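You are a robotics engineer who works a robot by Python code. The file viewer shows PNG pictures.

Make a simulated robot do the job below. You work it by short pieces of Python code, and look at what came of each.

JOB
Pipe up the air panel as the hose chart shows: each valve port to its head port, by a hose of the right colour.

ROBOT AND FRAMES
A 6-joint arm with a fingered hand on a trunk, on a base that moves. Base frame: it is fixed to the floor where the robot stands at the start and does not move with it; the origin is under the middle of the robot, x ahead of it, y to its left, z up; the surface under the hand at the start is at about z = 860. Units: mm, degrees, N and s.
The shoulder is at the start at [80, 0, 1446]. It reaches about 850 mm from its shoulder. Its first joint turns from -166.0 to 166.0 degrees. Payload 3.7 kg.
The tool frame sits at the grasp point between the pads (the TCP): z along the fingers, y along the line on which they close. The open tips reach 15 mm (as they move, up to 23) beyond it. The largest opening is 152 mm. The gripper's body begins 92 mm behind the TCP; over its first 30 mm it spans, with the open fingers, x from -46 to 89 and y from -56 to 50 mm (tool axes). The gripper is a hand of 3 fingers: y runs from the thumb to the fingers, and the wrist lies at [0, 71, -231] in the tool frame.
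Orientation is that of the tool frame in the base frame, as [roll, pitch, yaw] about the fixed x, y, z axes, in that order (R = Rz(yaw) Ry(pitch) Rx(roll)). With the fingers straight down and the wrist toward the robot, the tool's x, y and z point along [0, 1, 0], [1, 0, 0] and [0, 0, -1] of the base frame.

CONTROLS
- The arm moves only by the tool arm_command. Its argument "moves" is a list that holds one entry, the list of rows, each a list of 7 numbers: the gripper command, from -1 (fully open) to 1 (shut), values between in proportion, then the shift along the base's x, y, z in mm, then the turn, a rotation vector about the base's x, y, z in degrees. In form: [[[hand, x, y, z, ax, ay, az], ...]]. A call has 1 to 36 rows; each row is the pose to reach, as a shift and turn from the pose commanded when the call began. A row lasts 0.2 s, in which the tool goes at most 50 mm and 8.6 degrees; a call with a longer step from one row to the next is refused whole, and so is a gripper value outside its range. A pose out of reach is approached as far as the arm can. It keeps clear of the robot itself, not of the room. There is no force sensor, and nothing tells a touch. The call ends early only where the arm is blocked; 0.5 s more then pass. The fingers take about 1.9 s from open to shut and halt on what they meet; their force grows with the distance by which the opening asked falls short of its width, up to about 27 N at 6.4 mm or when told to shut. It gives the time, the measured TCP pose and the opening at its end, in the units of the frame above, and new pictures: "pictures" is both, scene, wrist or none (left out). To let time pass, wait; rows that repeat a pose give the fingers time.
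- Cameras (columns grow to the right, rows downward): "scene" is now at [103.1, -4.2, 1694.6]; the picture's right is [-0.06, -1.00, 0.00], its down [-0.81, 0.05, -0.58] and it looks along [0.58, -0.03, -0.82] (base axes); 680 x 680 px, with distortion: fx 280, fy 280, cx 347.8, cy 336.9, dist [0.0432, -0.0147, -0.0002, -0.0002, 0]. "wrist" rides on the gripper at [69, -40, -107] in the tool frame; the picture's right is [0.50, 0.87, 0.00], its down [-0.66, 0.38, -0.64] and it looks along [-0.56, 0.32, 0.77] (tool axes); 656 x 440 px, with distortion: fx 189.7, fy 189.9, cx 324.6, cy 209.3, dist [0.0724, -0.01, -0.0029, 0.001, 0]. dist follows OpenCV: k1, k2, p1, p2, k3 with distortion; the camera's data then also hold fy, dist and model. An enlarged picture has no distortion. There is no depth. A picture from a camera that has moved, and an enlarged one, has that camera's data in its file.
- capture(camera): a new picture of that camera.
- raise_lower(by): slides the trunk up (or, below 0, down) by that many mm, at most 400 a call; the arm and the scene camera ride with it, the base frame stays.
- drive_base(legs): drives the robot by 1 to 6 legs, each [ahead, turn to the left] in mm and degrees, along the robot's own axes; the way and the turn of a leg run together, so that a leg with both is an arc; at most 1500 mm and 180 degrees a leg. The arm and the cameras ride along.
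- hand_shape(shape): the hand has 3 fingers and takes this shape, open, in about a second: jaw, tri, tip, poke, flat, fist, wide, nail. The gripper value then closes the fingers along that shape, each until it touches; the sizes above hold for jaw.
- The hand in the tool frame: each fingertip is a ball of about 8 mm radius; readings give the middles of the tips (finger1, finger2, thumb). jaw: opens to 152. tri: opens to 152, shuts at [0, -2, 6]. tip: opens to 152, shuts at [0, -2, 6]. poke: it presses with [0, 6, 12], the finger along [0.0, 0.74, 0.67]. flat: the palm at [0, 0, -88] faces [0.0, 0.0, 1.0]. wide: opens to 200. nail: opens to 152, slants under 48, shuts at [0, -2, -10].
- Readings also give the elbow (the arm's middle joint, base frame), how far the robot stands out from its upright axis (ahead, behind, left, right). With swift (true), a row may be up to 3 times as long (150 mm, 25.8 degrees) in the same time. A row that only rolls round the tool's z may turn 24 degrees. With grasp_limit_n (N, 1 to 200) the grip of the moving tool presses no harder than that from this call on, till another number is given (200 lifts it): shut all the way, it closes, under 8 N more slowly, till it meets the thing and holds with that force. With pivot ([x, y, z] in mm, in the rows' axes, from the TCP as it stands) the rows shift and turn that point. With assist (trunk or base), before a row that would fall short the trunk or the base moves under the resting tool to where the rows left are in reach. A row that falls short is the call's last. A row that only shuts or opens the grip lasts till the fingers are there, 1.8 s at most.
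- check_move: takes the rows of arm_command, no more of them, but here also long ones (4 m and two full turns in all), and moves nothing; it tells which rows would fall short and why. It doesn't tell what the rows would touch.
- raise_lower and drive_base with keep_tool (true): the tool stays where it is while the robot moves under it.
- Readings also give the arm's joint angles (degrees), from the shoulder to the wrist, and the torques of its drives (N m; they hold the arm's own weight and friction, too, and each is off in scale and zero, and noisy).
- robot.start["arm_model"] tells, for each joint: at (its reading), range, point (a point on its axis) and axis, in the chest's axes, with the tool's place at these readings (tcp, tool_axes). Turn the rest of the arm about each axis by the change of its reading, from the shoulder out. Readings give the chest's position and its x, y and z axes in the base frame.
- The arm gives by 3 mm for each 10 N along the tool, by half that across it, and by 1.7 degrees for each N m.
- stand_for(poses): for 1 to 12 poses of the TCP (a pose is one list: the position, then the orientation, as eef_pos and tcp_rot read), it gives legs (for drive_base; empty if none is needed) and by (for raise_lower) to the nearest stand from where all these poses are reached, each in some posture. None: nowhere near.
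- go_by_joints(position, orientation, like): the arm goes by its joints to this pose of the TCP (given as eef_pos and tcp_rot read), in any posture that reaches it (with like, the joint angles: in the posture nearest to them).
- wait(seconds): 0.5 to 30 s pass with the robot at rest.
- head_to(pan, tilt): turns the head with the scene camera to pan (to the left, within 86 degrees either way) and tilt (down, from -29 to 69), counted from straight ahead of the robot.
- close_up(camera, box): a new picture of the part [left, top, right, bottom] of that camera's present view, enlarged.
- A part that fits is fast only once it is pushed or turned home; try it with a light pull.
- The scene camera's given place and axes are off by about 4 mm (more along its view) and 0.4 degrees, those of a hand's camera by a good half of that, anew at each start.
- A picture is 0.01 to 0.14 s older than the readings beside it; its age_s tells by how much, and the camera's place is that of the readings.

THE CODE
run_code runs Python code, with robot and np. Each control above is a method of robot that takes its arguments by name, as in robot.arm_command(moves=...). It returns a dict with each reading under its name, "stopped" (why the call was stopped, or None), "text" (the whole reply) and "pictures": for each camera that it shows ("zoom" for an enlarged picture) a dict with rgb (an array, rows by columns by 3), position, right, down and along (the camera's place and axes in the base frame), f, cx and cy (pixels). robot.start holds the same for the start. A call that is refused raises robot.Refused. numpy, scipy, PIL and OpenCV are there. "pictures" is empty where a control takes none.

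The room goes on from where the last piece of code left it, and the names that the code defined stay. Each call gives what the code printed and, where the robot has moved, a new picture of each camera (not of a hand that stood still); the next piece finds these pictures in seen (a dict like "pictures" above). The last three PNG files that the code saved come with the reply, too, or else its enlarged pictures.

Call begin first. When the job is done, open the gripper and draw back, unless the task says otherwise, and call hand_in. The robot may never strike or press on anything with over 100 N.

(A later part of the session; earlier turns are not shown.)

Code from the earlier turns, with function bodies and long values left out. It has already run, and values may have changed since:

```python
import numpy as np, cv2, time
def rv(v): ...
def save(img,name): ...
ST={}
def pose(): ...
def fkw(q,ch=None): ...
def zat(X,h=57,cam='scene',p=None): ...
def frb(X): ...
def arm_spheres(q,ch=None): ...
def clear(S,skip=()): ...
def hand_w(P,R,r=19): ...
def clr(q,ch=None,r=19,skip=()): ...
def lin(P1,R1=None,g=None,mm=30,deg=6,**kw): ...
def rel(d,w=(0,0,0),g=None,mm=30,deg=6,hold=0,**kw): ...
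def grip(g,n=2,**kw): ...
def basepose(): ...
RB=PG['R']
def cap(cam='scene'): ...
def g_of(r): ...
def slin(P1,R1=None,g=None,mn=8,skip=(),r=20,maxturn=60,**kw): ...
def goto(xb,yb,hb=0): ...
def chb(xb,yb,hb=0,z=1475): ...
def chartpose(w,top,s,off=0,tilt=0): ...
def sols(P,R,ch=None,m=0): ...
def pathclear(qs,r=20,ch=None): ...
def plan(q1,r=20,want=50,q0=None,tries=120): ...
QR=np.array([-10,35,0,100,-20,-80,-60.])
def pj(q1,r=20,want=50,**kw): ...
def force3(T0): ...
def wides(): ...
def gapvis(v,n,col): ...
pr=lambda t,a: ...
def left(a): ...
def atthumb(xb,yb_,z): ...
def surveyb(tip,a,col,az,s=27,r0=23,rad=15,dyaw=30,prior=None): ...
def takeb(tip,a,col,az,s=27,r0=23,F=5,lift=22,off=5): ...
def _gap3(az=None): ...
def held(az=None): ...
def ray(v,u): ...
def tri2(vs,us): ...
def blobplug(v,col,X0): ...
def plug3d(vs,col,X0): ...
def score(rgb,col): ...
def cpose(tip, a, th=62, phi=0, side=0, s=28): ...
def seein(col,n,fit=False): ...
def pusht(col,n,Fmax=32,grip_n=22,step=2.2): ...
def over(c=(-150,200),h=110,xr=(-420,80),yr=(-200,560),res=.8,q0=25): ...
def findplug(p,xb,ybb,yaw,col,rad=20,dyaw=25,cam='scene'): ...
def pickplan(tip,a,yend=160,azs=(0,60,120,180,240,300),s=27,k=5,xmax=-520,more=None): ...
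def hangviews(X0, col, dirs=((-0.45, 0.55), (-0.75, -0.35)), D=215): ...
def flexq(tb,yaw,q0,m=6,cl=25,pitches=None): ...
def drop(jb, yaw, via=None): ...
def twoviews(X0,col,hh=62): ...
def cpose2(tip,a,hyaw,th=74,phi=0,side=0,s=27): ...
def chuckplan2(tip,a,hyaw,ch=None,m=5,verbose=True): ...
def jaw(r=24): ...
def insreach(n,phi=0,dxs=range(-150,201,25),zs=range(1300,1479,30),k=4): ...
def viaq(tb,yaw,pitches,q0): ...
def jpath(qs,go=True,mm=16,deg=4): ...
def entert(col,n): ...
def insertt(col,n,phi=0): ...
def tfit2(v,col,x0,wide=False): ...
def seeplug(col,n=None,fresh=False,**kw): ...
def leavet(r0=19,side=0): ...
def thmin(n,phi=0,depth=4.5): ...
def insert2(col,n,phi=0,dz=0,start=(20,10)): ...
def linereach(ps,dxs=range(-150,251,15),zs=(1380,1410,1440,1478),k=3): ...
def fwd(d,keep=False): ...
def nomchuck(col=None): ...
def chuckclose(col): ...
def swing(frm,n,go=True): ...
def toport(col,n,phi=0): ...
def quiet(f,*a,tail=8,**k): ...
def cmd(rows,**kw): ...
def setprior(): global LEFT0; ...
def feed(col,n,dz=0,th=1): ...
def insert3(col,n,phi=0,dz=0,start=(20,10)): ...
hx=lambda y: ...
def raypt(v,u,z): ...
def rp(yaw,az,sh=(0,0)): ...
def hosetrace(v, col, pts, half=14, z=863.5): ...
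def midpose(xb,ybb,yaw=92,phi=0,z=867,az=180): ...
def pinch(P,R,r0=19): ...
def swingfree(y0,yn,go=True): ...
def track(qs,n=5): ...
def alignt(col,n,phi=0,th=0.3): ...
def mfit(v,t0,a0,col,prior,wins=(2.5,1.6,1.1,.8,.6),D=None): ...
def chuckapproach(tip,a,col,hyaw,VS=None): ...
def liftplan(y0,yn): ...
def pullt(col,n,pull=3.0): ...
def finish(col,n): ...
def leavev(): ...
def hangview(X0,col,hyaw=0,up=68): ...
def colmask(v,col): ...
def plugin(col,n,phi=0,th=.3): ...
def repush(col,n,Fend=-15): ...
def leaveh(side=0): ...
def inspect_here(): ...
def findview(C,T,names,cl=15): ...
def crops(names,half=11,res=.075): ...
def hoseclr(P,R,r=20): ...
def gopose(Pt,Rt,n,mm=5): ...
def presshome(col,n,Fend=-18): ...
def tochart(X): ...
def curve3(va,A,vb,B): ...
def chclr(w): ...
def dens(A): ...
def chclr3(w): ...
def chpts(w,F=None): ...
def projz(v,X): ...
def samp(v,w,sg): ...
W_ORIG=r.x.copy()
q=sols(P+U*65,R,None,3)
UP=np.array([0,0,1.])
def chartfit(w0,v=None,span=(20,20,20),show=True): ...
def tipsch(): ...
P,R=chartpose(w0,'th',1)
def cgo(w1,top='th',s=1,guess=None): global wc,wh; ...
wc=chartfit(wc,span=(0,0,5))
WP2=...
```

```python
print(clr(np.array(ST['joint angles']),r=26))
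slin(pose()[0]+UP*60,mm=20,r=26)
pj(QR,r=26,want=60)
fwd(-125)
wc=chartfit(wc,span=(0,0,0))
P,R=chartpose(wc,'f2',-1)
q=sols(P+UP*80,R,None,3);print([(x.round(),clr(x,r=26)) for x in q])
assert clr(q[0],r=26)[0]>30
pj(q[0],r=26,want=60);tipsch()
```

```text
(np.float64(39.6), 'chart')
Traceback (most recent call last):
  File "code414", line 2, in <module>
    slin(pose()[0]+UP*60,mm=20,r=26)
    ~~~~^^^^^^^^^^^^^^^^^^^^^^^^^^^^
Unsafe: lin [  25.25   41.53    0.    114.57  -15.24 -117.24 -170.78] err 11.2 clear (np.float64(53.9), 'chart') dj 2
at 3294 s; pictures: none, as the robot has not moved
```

```python
pth=plan(np.array(QR,float),26,60);print(pth,pathclear([np.array(ST['joint angles'],float)]+pth,26).round())
pj(QR,r=26,want=60)
fwd(-125)
wc=chartfit(wc,span=(0,0,0))
P,R=chartpose(wc,'f2',-1)
q=sols(P+UP*80,R,None,3);print([(x.round(),clr(x,r=26)) for x in q])
assert clr(q[0],r=26)[0]>30
pj(q[0],r=26,want=60);tipsch()
```

```text
[array([  11.62,   34.6 ,    0.  ,  115.86,  -11.8 , -104.76, -136.39]), array([-10.,  35.,   0., 100., -20., -80., -60.])] [ 40.  42.  46.  51.  57.  64.  72.  81.  92.  92.  94.  98. 101. 105. 111. 119. 129. 137. 139. 142. 145. 150. 155. 160. 160. 161. 162.]
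base [-886.7 -339.1   -0.1] None
chart [-267.4 -571.9  -55.9] cost 22.7 {'face': 32, 'foot': 31, 'brace': 117} (-725, -527, array([-302., -521.]))
[(array([ 26.,  52.,   0.,  76.,  19., -92., 156.]), (np.float64(53.4), 'chart'))]
[[9.1, -25.2, 1188.6], [-30.2, -2.7, 1188.1], [9.2, 21.0, 1189.1]] to face [np.float64(-24.2), np.float64(-57.9), np.float64(-24.3)]
at 3311 s; pictures: scene, wrist, chart.png
```

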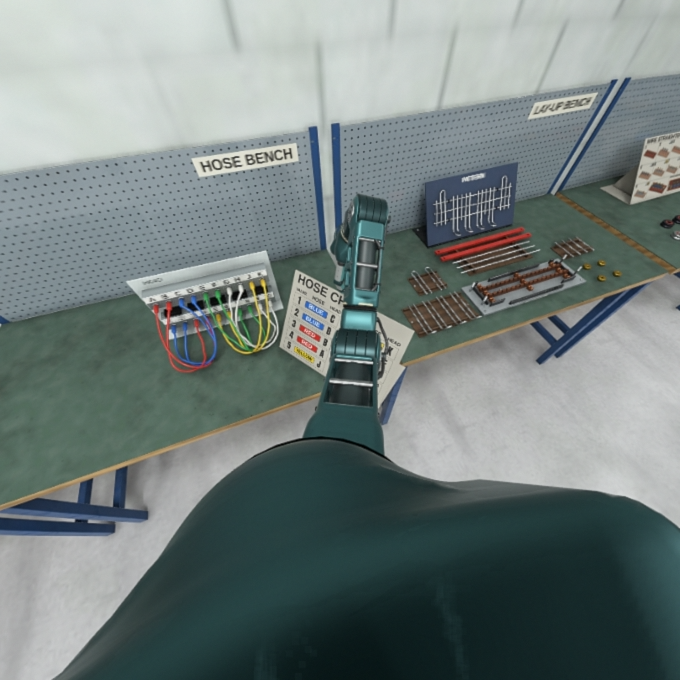

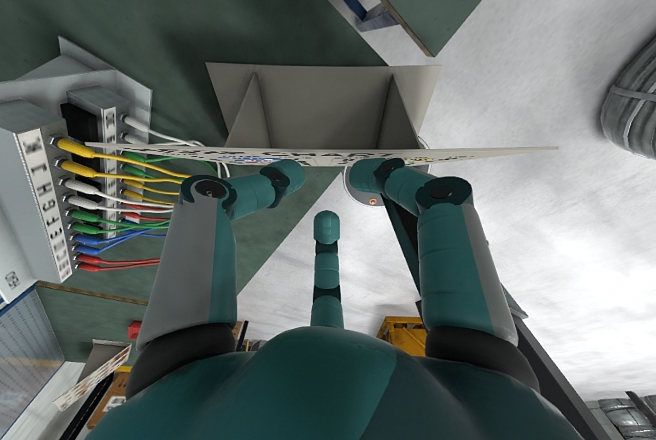

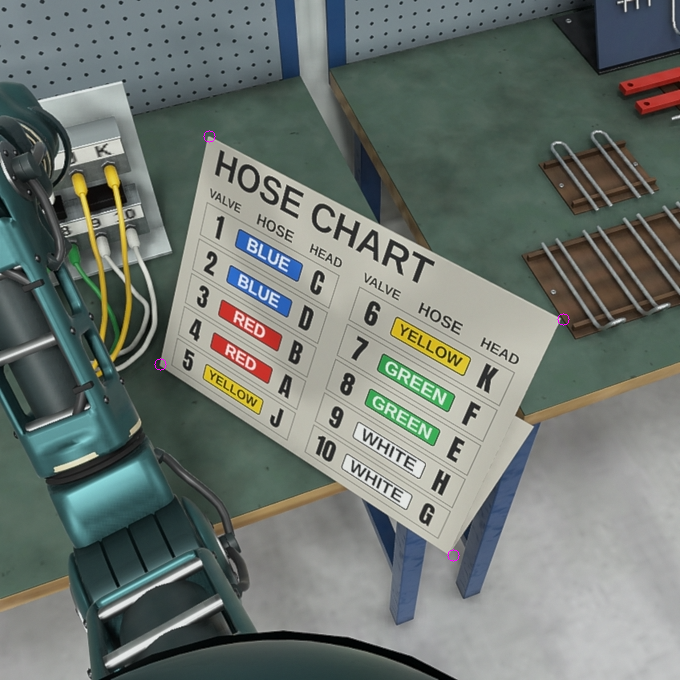

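```python
xc=RB@rv([0,0,wc[2]])[:,0]
grip(g_of(34),n=2)
lin(P+xc*8+UP*30,R,mm=15);tipsch()
lin(P+xc*8,R,mm=8);tipsch()
grip(g_of(22),n=2);lin(P+xc*2,R,mm=5);tipsch()
T0=np.array(ST['joint torques'])
r=grip(1,n=3,grasp_limit_n=10);print(r['grip_width'],r['fingertips'],force3(T0).round(1));tipsch()
wh=wc.copy()
```

```text
[[19.3, -29.6, 1140.7], [-32.0, 0.1, 1140.1], [19.5, 31.0, 1140.5]] to face [np.float64(8.8), np.float64(-35.2), np.float64(9.0)]
[[17.7, -29.9, 1108.9], [-33.6, -0.2, 1108.0], [17.9, 30.6, 1108.9]] to face [np.float64(23.4), np.float64(-20.5), np.float64(23.5)]
[[6.4, -20.0, 1111.6], [-25.8, -0.7, 1111.3], [7.2, 17.9, 1111.3]] to face [np.float64(12.3), np.float64(-15.3), np.float64(13.2)]
4.6 [[5.7, 2.8, 4.3], [-13.5, 8.7, 6.1], [0.0, -8.1, 6.0]] [-0.5  0.6 -0.5]
[[-1.7, -3.9, 1111.6], [-21.3, 0.4, 1109.9], [-1.2, 8.4, 1109.9]] to face [np.float64(5.3), np.float64(-10.8), np.float64(6.6)]
at 3318 s; pictures: scene, wrist
```

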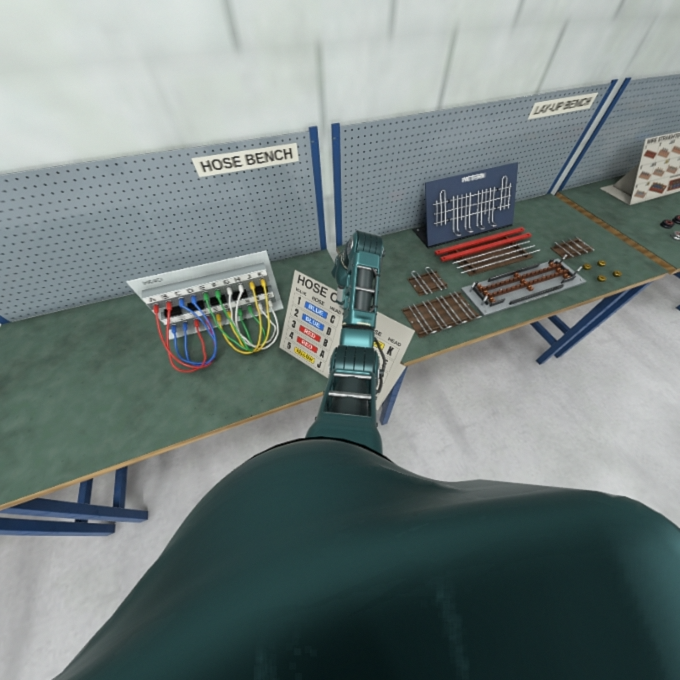

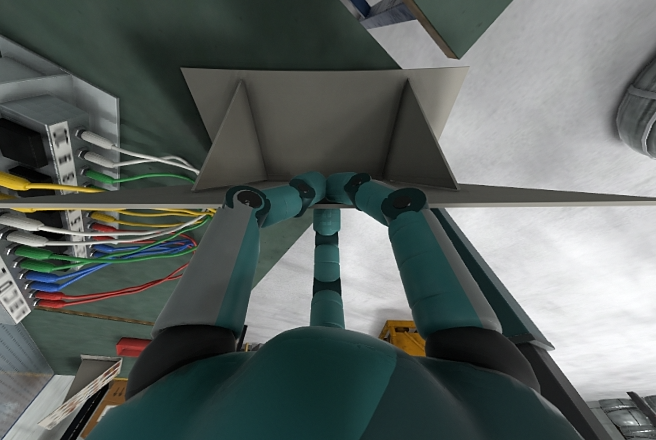

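```python
cgo([-276,-536,-42],'f2',-1)
```

```text
[457.0, -563.8, 1117.2] [180.0, 0.4, -79.0] [[5.7, 2.8, 4.3], [-13.5, 8.7, 6.1], [0.0, -8.1, 6.0]] 4.0
chart [-274.1 -538.1  -41.9] cost 57.3 {'face': 48, 'foot': 35, 'brace': 121} (-723, -527, array([-320., -497.]))
lag [-1.9  2.1 -0.1] F [-0.5  0.3  2. ]
at 3321 s; pictures: scene, wrist, chart.png
```

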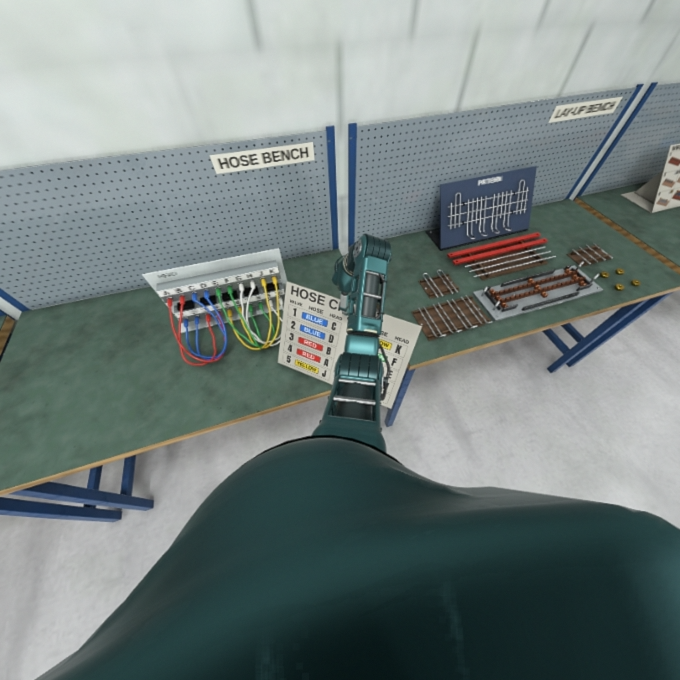

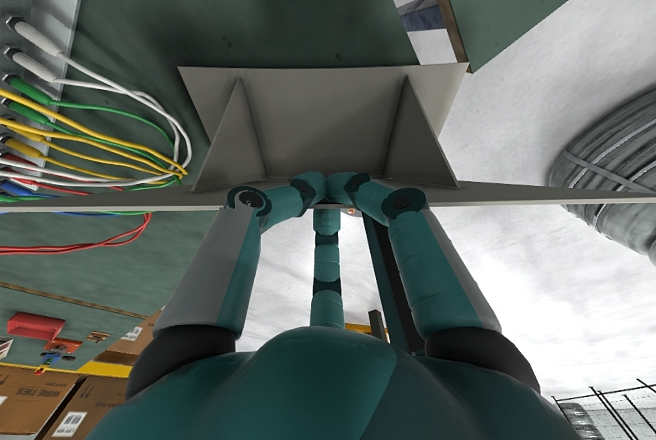

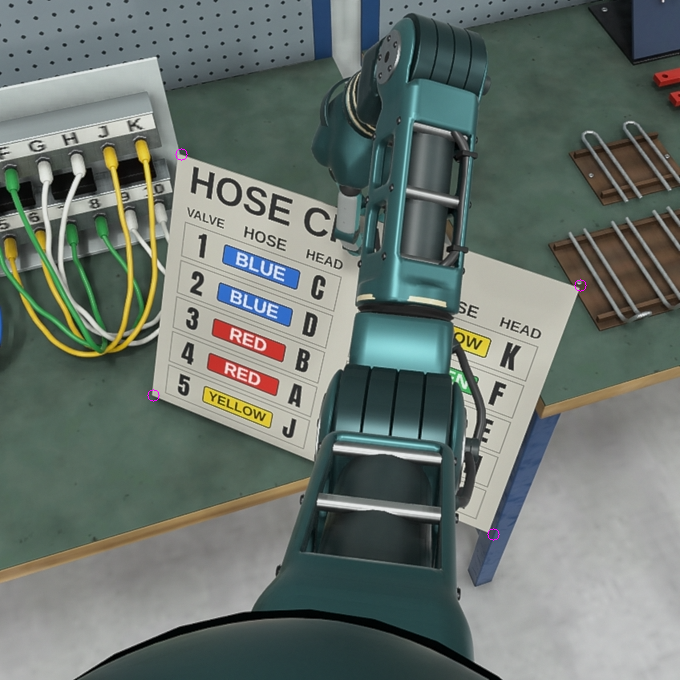

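```python
for w in ([-274,-520,-40],[-275,-510,-30],[-272,-498,-20],[-265,-485,-10],[-255,-465,-3],[-248,-430,1],[-245,-380,1.5],[-245,-324,1.5]):
    print(w,chclr3(np.array(w,float)),chclr(np.array(w,float))[1:])
cgo([-277,-518,-39],'f2',-1);cgo([-277,-508,-29],'f2',-1)
```

```text
[-274, -520, -40] {'face': 52, 'foot': 23, 'brace': 109} (-709, -525, array([-321., -480.]))
[-275, -510, -30] {'face': 72, 'foot': 14, 'brace': 100} (-714, -511, array([-329., -479.]))
[-272, -498, -20] {'face': 99, 'foot': 10, 'brace': 88} (-711, -486, array([-330., -477.]))
[-265, -485, -10] {'face': 125, 'foot': 18, 'brace': 84} (-700, -450, array([-326., -474.]))
[-255, -465, -3] {'face': 137, 'foot': 28, 'brace': 74} (-678, -417, array([-317., -462.]))
[-248, -430, 1] {'face': 142, 'foot': 32, 'brace': 56} (-644, -403, array([-310., -431.]))
[-245, -380, 1.5] {'face': 140, 'foot': 30, 'brace': 37} (-595, -401, array([-307., -382.]))
[-245, -324, 1.5] {'face': 139, 'foot': 29, 'brace': 44} (-539, -401, array([-307., -326.]))
[457.8, -547.2, 1118.4] [179.8, 0.2, -75.8] [[5.7, 2.8, 4.3], [-13.2, 7.1, 6.0], [0.1, -8.1, 5.5]] 4.5
chart [-274.9 -522.1  -36.7] cost 58.2 {'face': 62, 'foot': 26, 'brace': 112} (-716, -522, array([-325., -485.]))
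lag [-2.1  4.1 -2.3] F [-0.4 -0.4  4. ]
[457.0, -538.4, 1115.2] [179.9, 0.8, -66.0] [[5.7, 2.7, 4.6], [-13.7, 8.7, 6.4], [0.5, -9.3, 5.6]] 4.1
chart [-278.4 -511.3  -29.6] cost 59.2 {'face': 77, 'foot': 17, 'brace': 103} (-716, -514, array([-332., -481.]))
lag [1.4 3.3 0.6] F [-1.9  0.5  0.1]
at 3326 s; pictures: scene, wrist, chart.png
```

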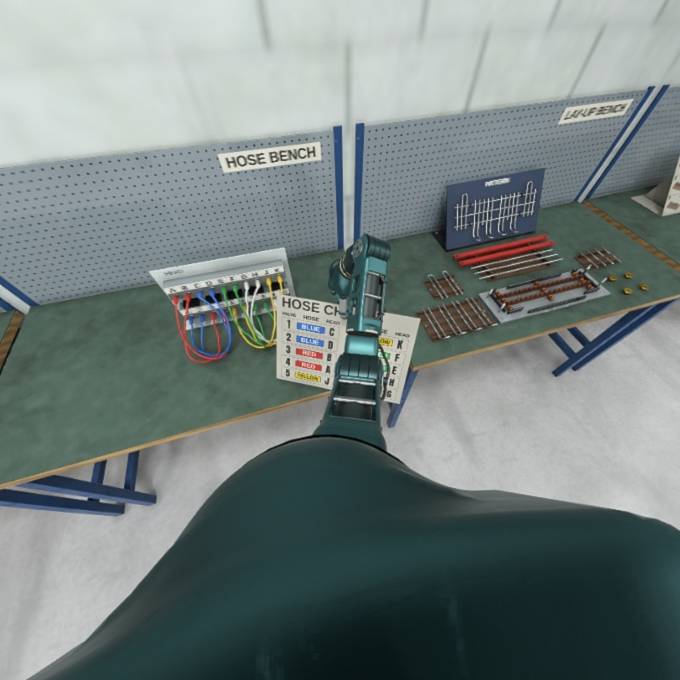

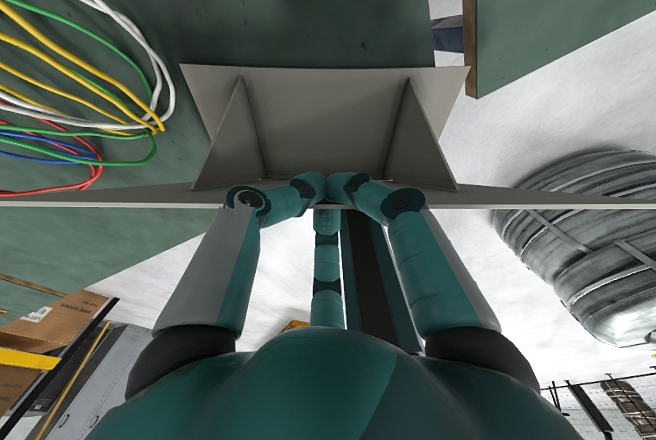

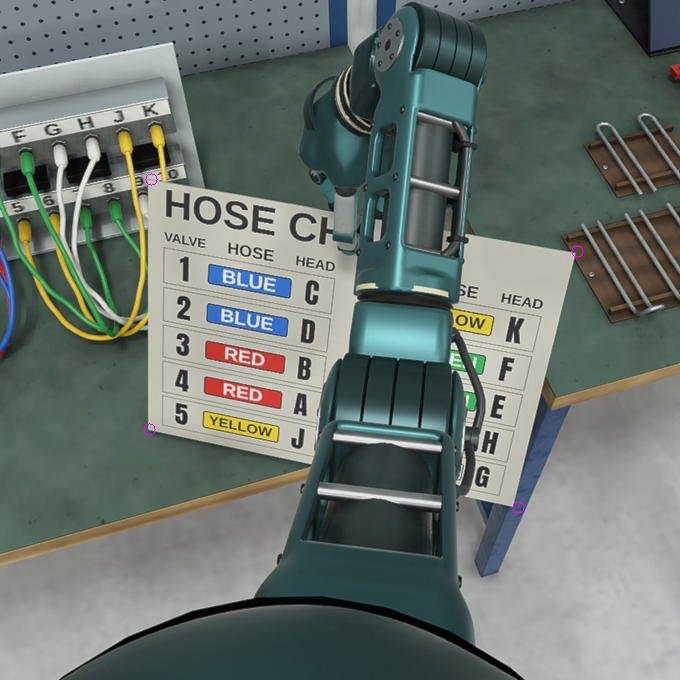

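```python
cgo([-277,-497,-20],'f2',-1);cgo([-271,-485,-10],'f2',-1);cgo([-258,-462,-2],'f2',-1)
```

```text
[458.1, -526.6, 1116.9] [180.0, 0.6, -57.0] [[5.1, 3.2, 4.3], [-13.7, 8.7, 6.4], [0.5, -9.3, 5.6]] 4.2
chart [-278.1 -501.6  -21.5] cost 61.5 {'face': 100, 'foot': 14, 'brace': 95} (-713, -496, array([-336., -479.]))
lag [1.1 4.6 1.5] F [-1.8  0.2  0.5]
[466.7, -517.9, 1117.6] [179.8, 0.3, -46.9] [[5.1, 3.2, 4.3], [-13.7, 8.7, 6.4], [0.5, -9.3, 5.6]] 4.1
chart [-270.9 -490.4   -9.5] cost 65.4 {'face': 133, 'foot': 26, 'brace': 92} (-705, -455, array([-332., -480.]))
lag [-0.1  5.4 -0.5] F [-0.2 -0.9  1.1]
[481.5, -496.5, 1116.7] [179.7, 0.1, -38.8] [[5.1, 3.2, 4.3], [-13.7, 8.7, 6.4], [0.5, -9.3, 5.6]] 4.1
chart [-258.4 -467.4   -1.9] cost 68.5 {'face': 143, 'foot': 35, 'brace': 80} (-680, -416, array([-320., -465.]))
lag [ 0.4  5.4 -0.1] F [-0.8 -0.6  0.2]
at 3333 s; pictures: scene, wrist, chart.png
```

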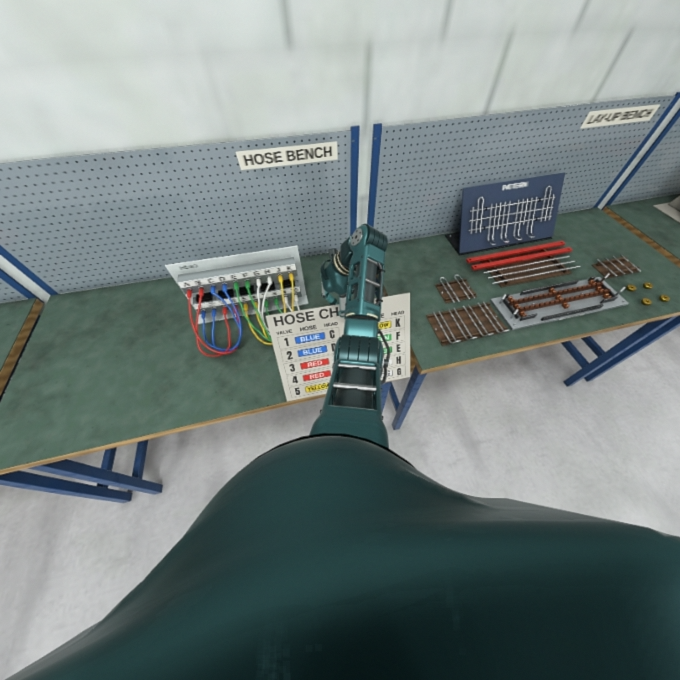

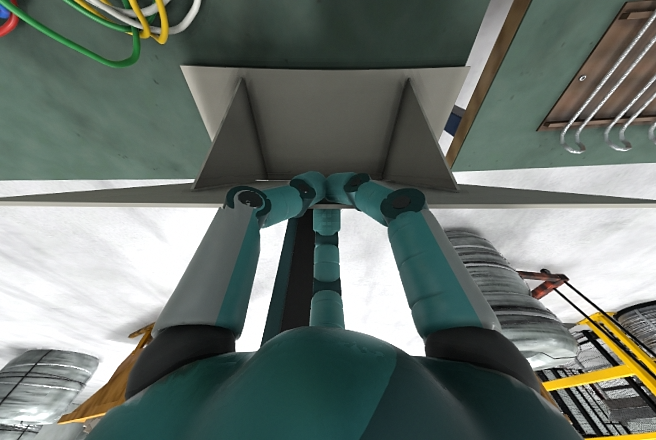

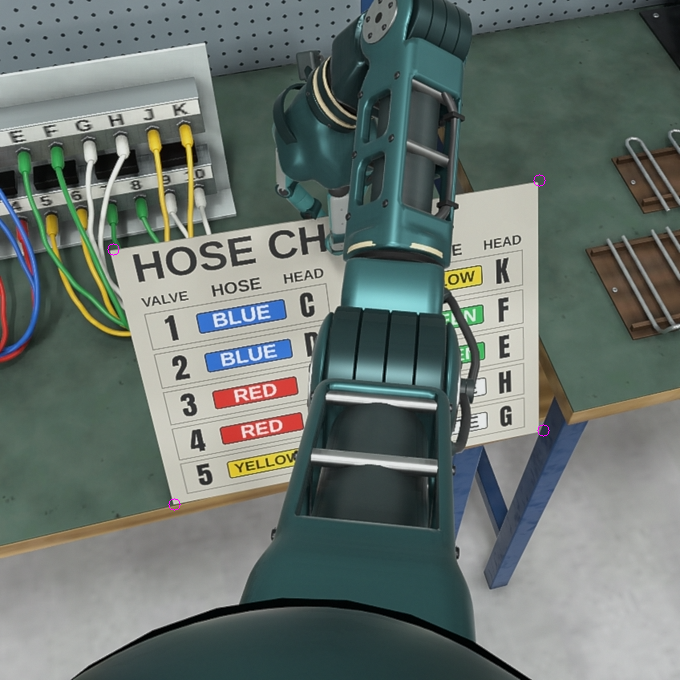

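```python
cgo([-246,-400,1.5],'f2',-1);cgo([-243,-321,1.5],'f2',-1)
```

```text
[500.5, -437.4, 1116.8] [179.9, 0.0, -35.2] [[5.1, 3.2, 4.3], [-13.7, 8.7, 6.4], [0.2, -8.3, 5.6]] 3.1
chart [-246.9 -405.4    5.4] cost 68.7 {'face': 152, 'foot': 41, 'brace': 55} (-630, -417, array([-309., -411.]))
lag [ 0.9  5.4 -3.9] F [-1.3 -1.2 -0.3]
[514.6, -358.6, 1117.6] [-180.0, 0.0, -35.2] [[5.1, 3.2, 4.3], [-13.7, 8.7, 6.4], [0.2, -8.3, 5.6]] 3.6
chart [-241.9 -326.2    6. ] cost 68.9 {'face': 142, 'foot': 32, 'brace': 49} (-552, -414, array([-304., -333.]))
lag [-1.1  5.2 -4.5] F [-1.3 -0.9  0. ]
at 3340 s; pictures: scene, wrist, chart.png
```

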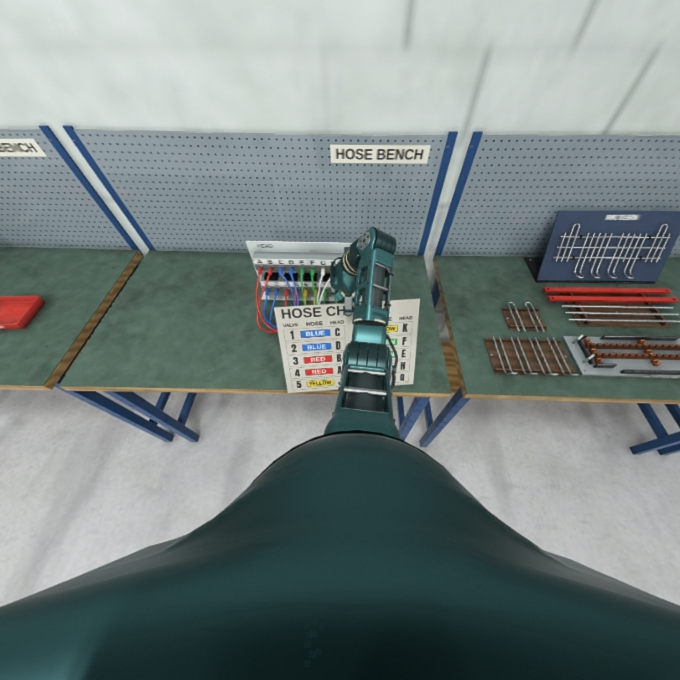

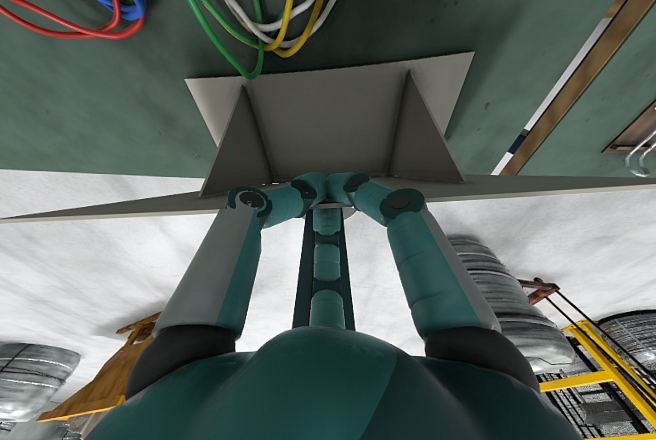

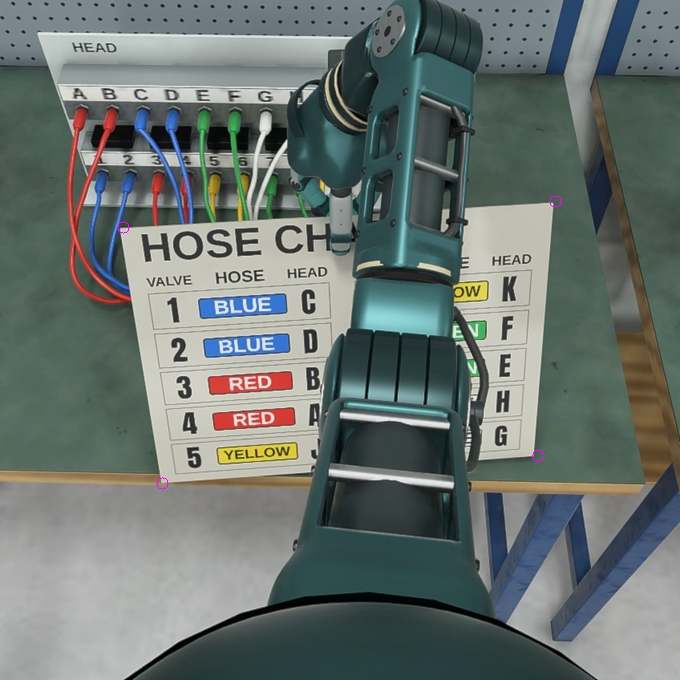

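```python
cgo([-220,-311,-1],'f2',-1)
w=cap('wrist');zz=zat(frb([-170,-240,880]),75,'wrist',p=w);save(zz['rgb'],'near.png')
```

```text
[537.6, -352.2, 1117.6] [180.0, -0.2, -37.7] [[5.1, 3.2, 4.3], [-13.7, 8.7, 6.4], [0.2, -8.3, 5.6]] 3.4
chart [-220.7 -315.9    3.2] cost 71.7 {'face': 120, 'foot': 9, 'brace': 30} (-535, -383, array([-283., -319.]))
lag [ 0.7  4.9 -4.2] F [-1.6 -0.4 -0.4]
at 3343 s; pictures: scene, wrist, chart.png, near.png
```

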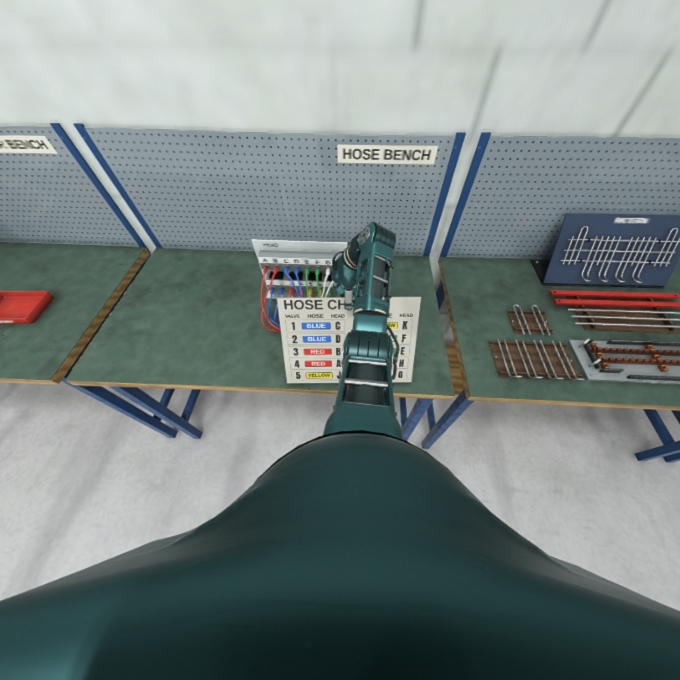

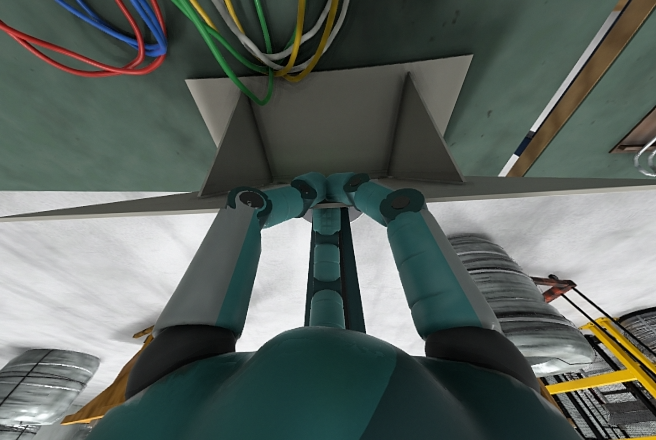

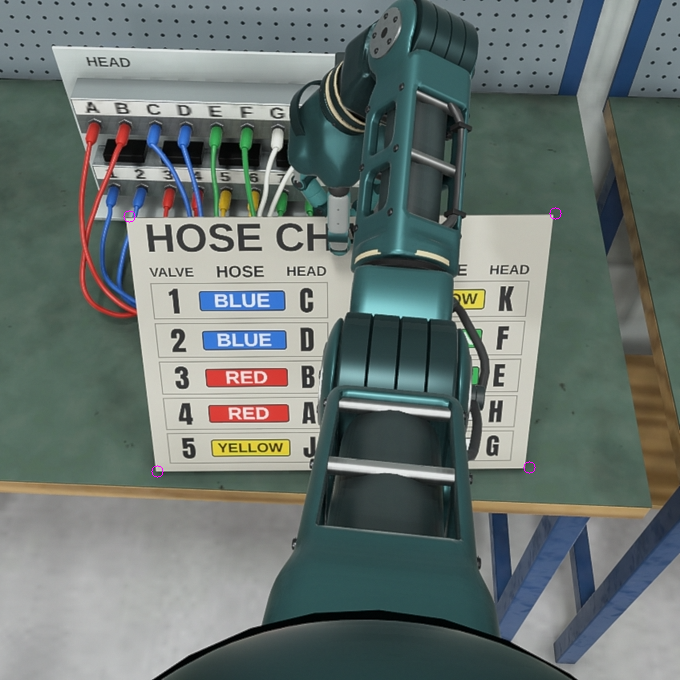

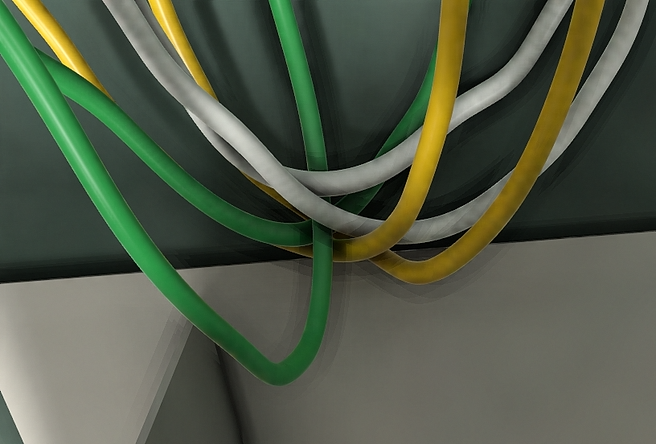

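```python
cgo([-208,-313,-2],'f2',-1)
w=cap('wrist');za=zat(frb([-170,-240,880]),75,'wrist',p=w)
cgo([-196,-314,-2],'f2',-1)
w=cap('wrist');zb=zat(frb([-170,-240,880]),75,'wrist',p=w)
save(np.hstack([za['rgb'],zb['rgb']]),'near.png')
```

```text
[549.1, -354.9, 1117.6] [-180.0, 0.2, -38.9] [[5.8, 3.3, 5.2], [-13.7, 8.7, 6.4], [0.2, -8.3, 5.6]] 2.7
chart [-208.6 -318.     1.3] cost 72.0 {'face': 107, 'foot': -2, 'brace': 16} (-532, -364, array([-271., -319.]))
lag [ 0.6  5.  -3.3] F [-1.3 -0.1 -1. ]
[561.5, -356.1, 1117.3] [-180.0, 0.1, -38.9] [[5.8, 3.3, 5.2], [-13.7, 8.7, 6.4], [0.2, -8.3, 5.6]] 3.2
chart [-195.3 -317.7    1.3] cost 73.2 {'face': 95, 'foot': -7, 'brace': 8} (-532, -351, array([-257., -319.]))
lag [-0.7  3.7 -3.3] F [-1.  -0.4 -1.9]
at 3346 s; pictures: scene, wrist, chart.png, near.png
```

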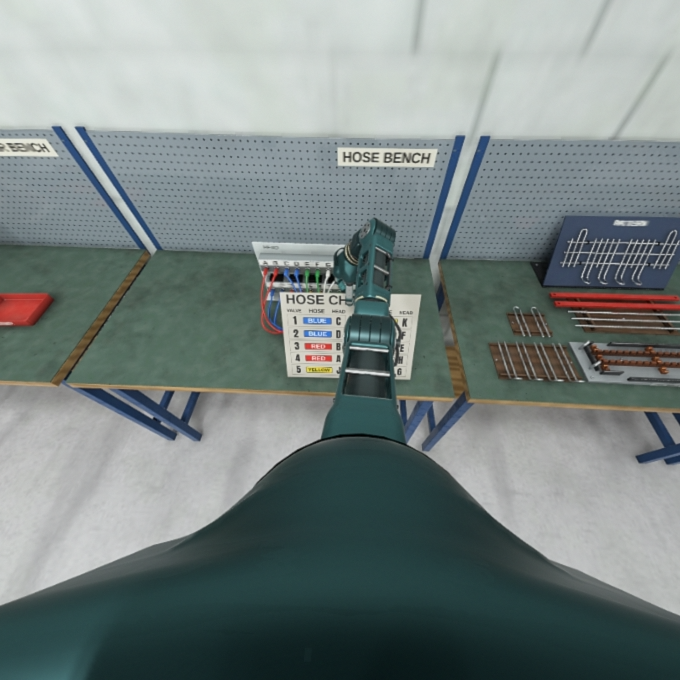

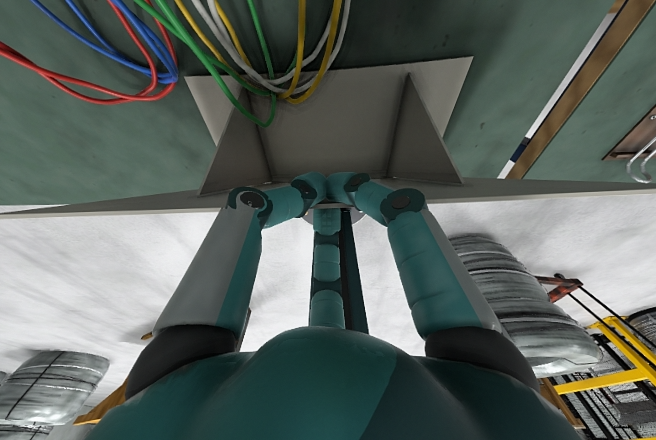

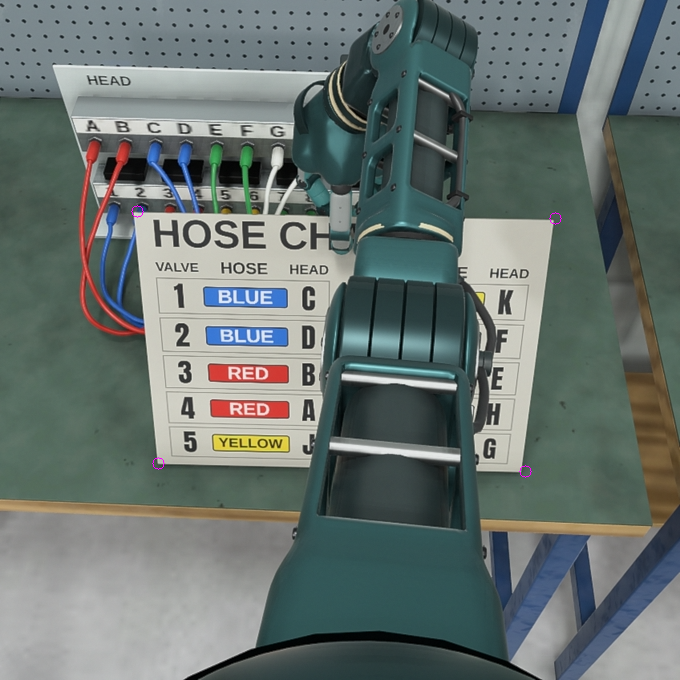

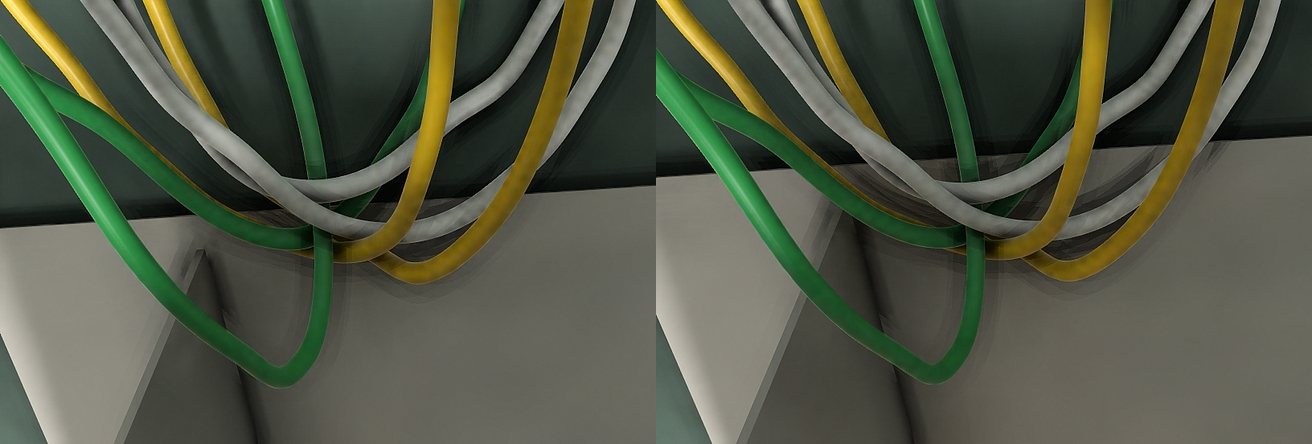

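```python
grip(g_of(20),n=3);rel(RB[:,0]*4,mm=4);grip(g_of(32),n=3,grasp_limit_n=200);tipsch()
rel(RB[:,0]*4,mm=4);tipsch()
Pn,Rn=pose();print([x.round() for x in sols(Pn+UP*55,Rn,None,2)])
rel(UP*55,mm=12);tipsch()
print(clr(np.array(ST['joint angles']),r=32))
```

```text
[[11.6, -28.8, 1110.2], [-34.9, 2.0, 1110.1], [15.4, 27.7, 1110.1]] to face [np.float64(17.4), np.float64(-22.7), np.float64(20.8)]
[[17.3, -28.1, 1109.8], [-29.2, 2.7, 1109.7], [21.1, 28.3, 1109.7]] to face [np.float64(22.6), np.float64(-17.5), np.float64(26.0)]
[array([  4.,  62.,   0.,  46.,  35., -88., 123.])]
[[18.1, -28.5, 1164.1], [-28.4, 2.4, 1163.9], [21.9, 28.0, 1163.9]] to face [np.float64(-4.0), np.float64(-44.1), np.float64(-0.7)]
(np.float64(31.6), 'chart')
at 3352 s; pictures: scene, wrist
```

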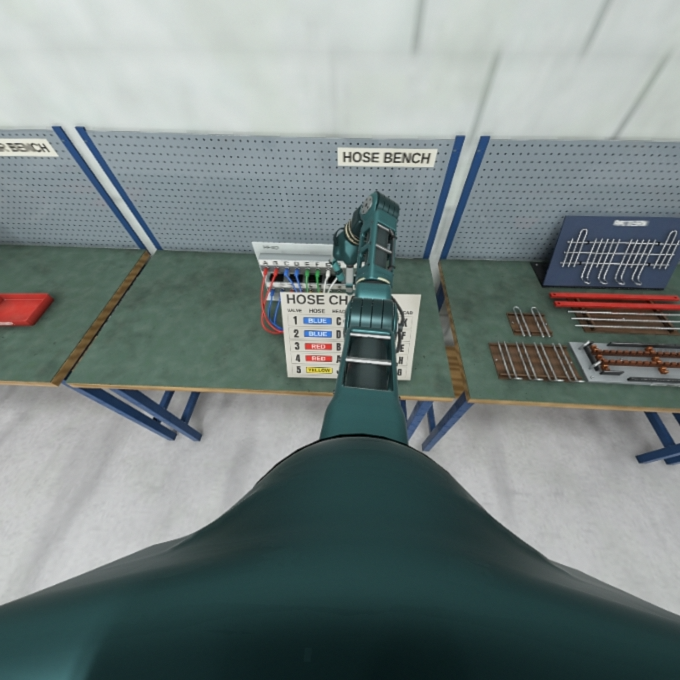

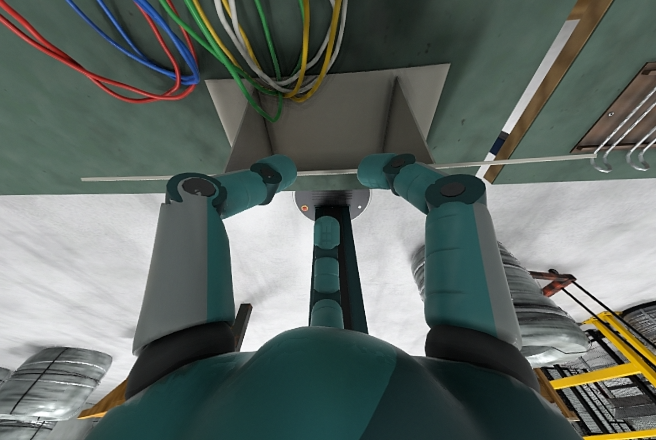

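```python
pth=plan(np.array(QR,float),32,60);print(pathclear([np.array(ST['joint angles'],float)]+pth,32).round())
pj(QR,r=32,want=60);grip(g_of(18),n=3)
q=np.array(ST['joint angles'],float);x,y,h=basepose()
m=min(clr(q,chb(x+(-720-x)*t,y+(-200-y)*t,hh,1478),18) for t in (0,.25,.5,.75,1) for hh in range(-5,50,5));print(m)
if m[0]>40: goto(-720,-200,0)
wc=chartfit(wc,span=(0,0,0));print('from original',(wc-W_ORIG).round(1))
```

```text
[ 32.  37.  41.  44.  47.  50.  55.  59.  64.  70.  70.  71.  74.  79.  86.  92.  97. 102. 104. 104. 105. 106. 107. 108. 109. 110. 111. 112. 113. 114. 115.
 116. 116. 114. 111. 109. 108. 107. 108. 108. 110. 112.]
(np.float64(84.0), 'chart')
base [-718.15 -201.03   -1.14]
chart [-196.8 -318.5    1.2] cost 53.9 {'face': 96, 'foot': -7, 'brace': 9} (-533, -352, array([-259., -320.]))
from original [-24.1   6.4  -0.5]
at 3369 s; pictures: scene, wrist, chart.png
```

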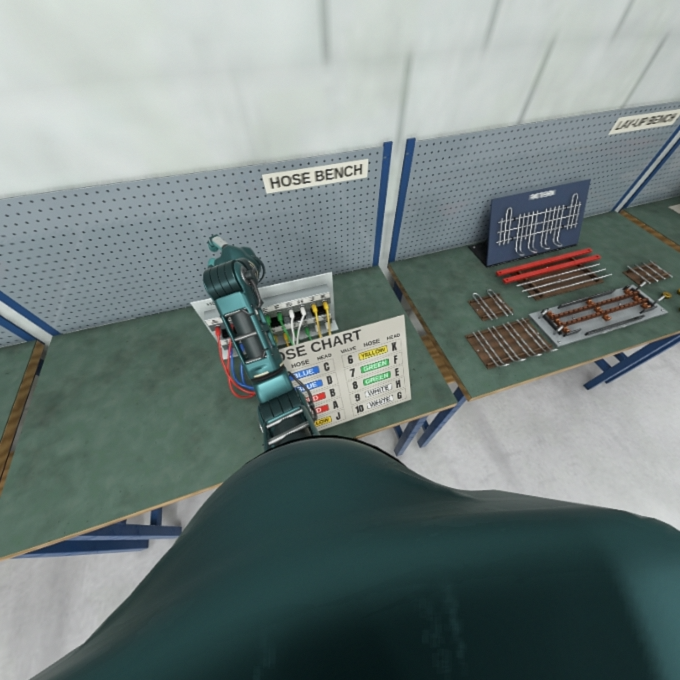

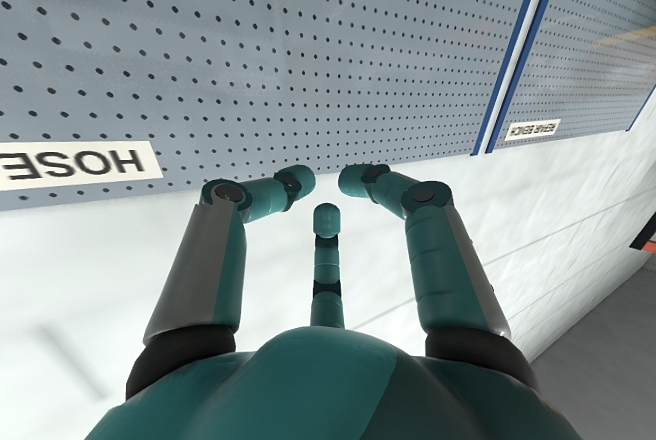

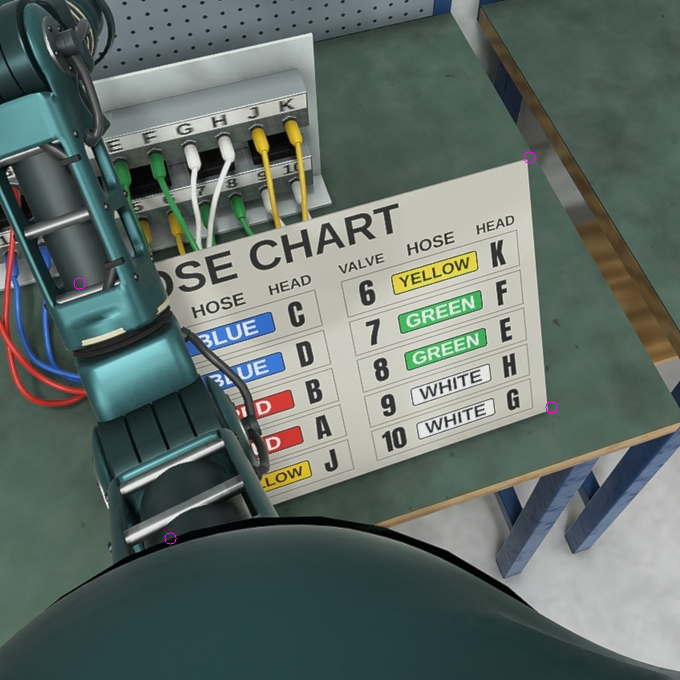

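```python
VW=[]
for C,T,names in (([-28,-230,1205],[-3,-230,990],['6','7','8','F','G','H']),([-28,-330,1205],[-3,-310,990],['8','9','10','H','J','K'])):
    o=findview(C,T,names,cl=25);VW.append((o,names))
    if o is not None: print(o.round(),{k:round(v) for k,v in clear(np.vstack([hand_w(*fkw(o)[:2],18),arm_spheres(o)])).items()})
```

```text
(0, 6, (0.7, -0.45), array([  9.2,  26.6,   0. ,  79.3,  66.1, -54.9, 116.9]), (np.float64(32.1), 'hoses'))
(0, 6, (-0.7, -0.45), array([  6.9,  32.5,   0. ,  84.2,  17.8, -82.7,  87.6]), (np.float64(31.4), 'hoses'))
[  9.  27.   0.  79.  66. -55. 117.] {'table': 217, 'peg': 303, 'plate': 67, 'hblock': 36, 'vblock': 126, 'foot': 215, 'coil': 105, 'hports': 46, 'vports': 148, 'brace1': 163, 'brace2': 85, 'hoses': 32, 'hoses2': 104, 'chart': 51}
(0, 6, (0.7, -0.45), array([ 18.3,  28.9,   0. ,  74.8,  71.4, -52.9, 117.7]), (np.float64(31.0), 'hblock'))
(0, 6, (0.7, -0.45), array([ 26.7,  51. ,   0. ,  31.3,  82.7, -92.8,  82. ]), (np.float64(34.1), 'hoses'))
[ 18.  29.   0.  75.  71. -53. 118.] {'table': 225, 'peg': 297, 'plate': 52, 'hblock': 31, 'vblock': 131, 'foot': 222, 'coil': 108, 'hports': 47, 'vports': 154, 'brace1': 165, 'brace2': 78, 'hoses': 40, 'hoses2': 120, 'chart': 52}
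at 3369 s; pictures: none, as the robot has not moved
```

```python
pj(VW[0][0],r=18,want=40);oa=crops(['5','6','7','8','E','F','G','H'])
pj(VW[1][0],r=18,want=30);ob=crops(['7','8','9','10','G','H','J','K'])
print(len(oa),len(ob))
al=oa+ob
while len(al)%4: al.append(np.zeros_like(al[0]))
save(np.vstack([np.hstack(al[i:i+4]) for i in range(0,len(al),4)]),'insp.png')
```

```text
8 8
at 3379 s; pictures: scene, wrist, insp.png
```

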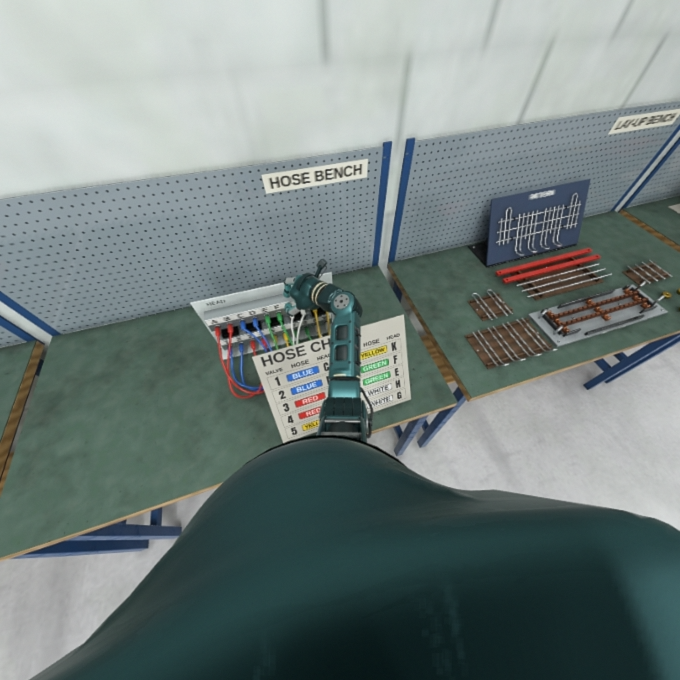

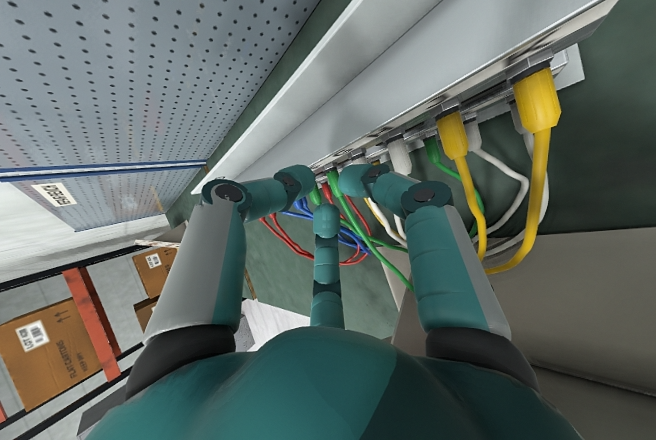

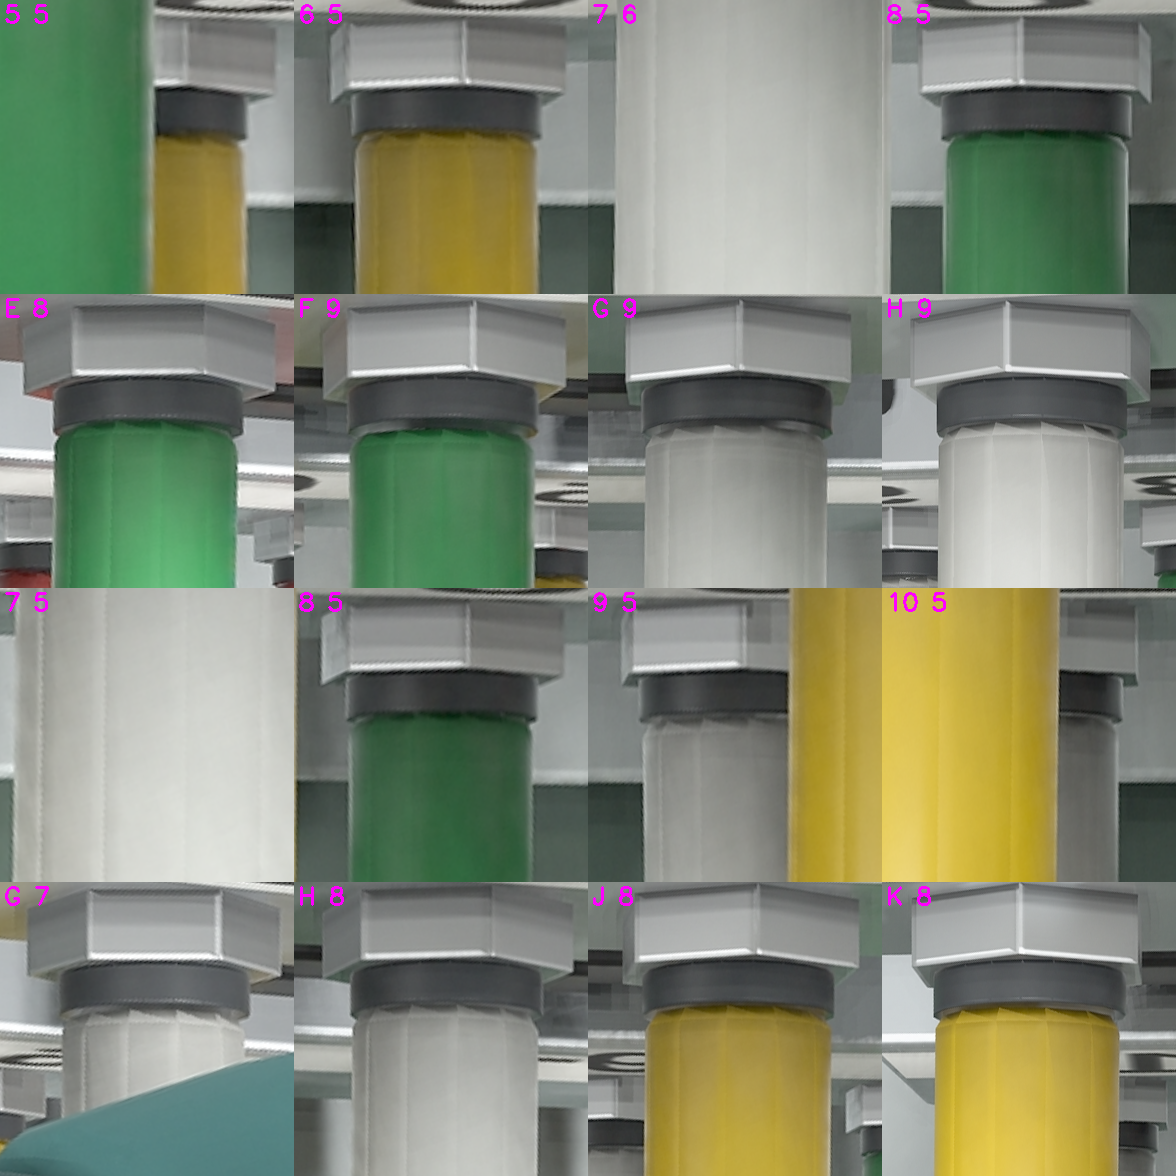

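```python
o=findview([-28,-275,1205],[-3,-250,990],['6','7','8','F','G','H'],cl=25)
c=clr(o,r=18);print(c);assert c[0]>24
pj(o,r=18,want=28);oc=crops(['6','7','9','10'])
save(np.hstack(oc),'insp.png')
```

```text
(0, 6, (0.7, -0.45), array([ 12.9,  26.8,   0. ,  78.1,  70.8, -51.8, 119.5]), (np.float64(35.4), 'hblock'))
(0, 6, (0.7, -0.45), array([ 22. ,  50.7,   0. ,  31.4,  82.8, -96. ,  80.7]), (np.float64(33.7), 'hoses'))
(np.float64(35.5), 'hblock')
at 3380 s; pictures: scene, wrist, insp.png
```

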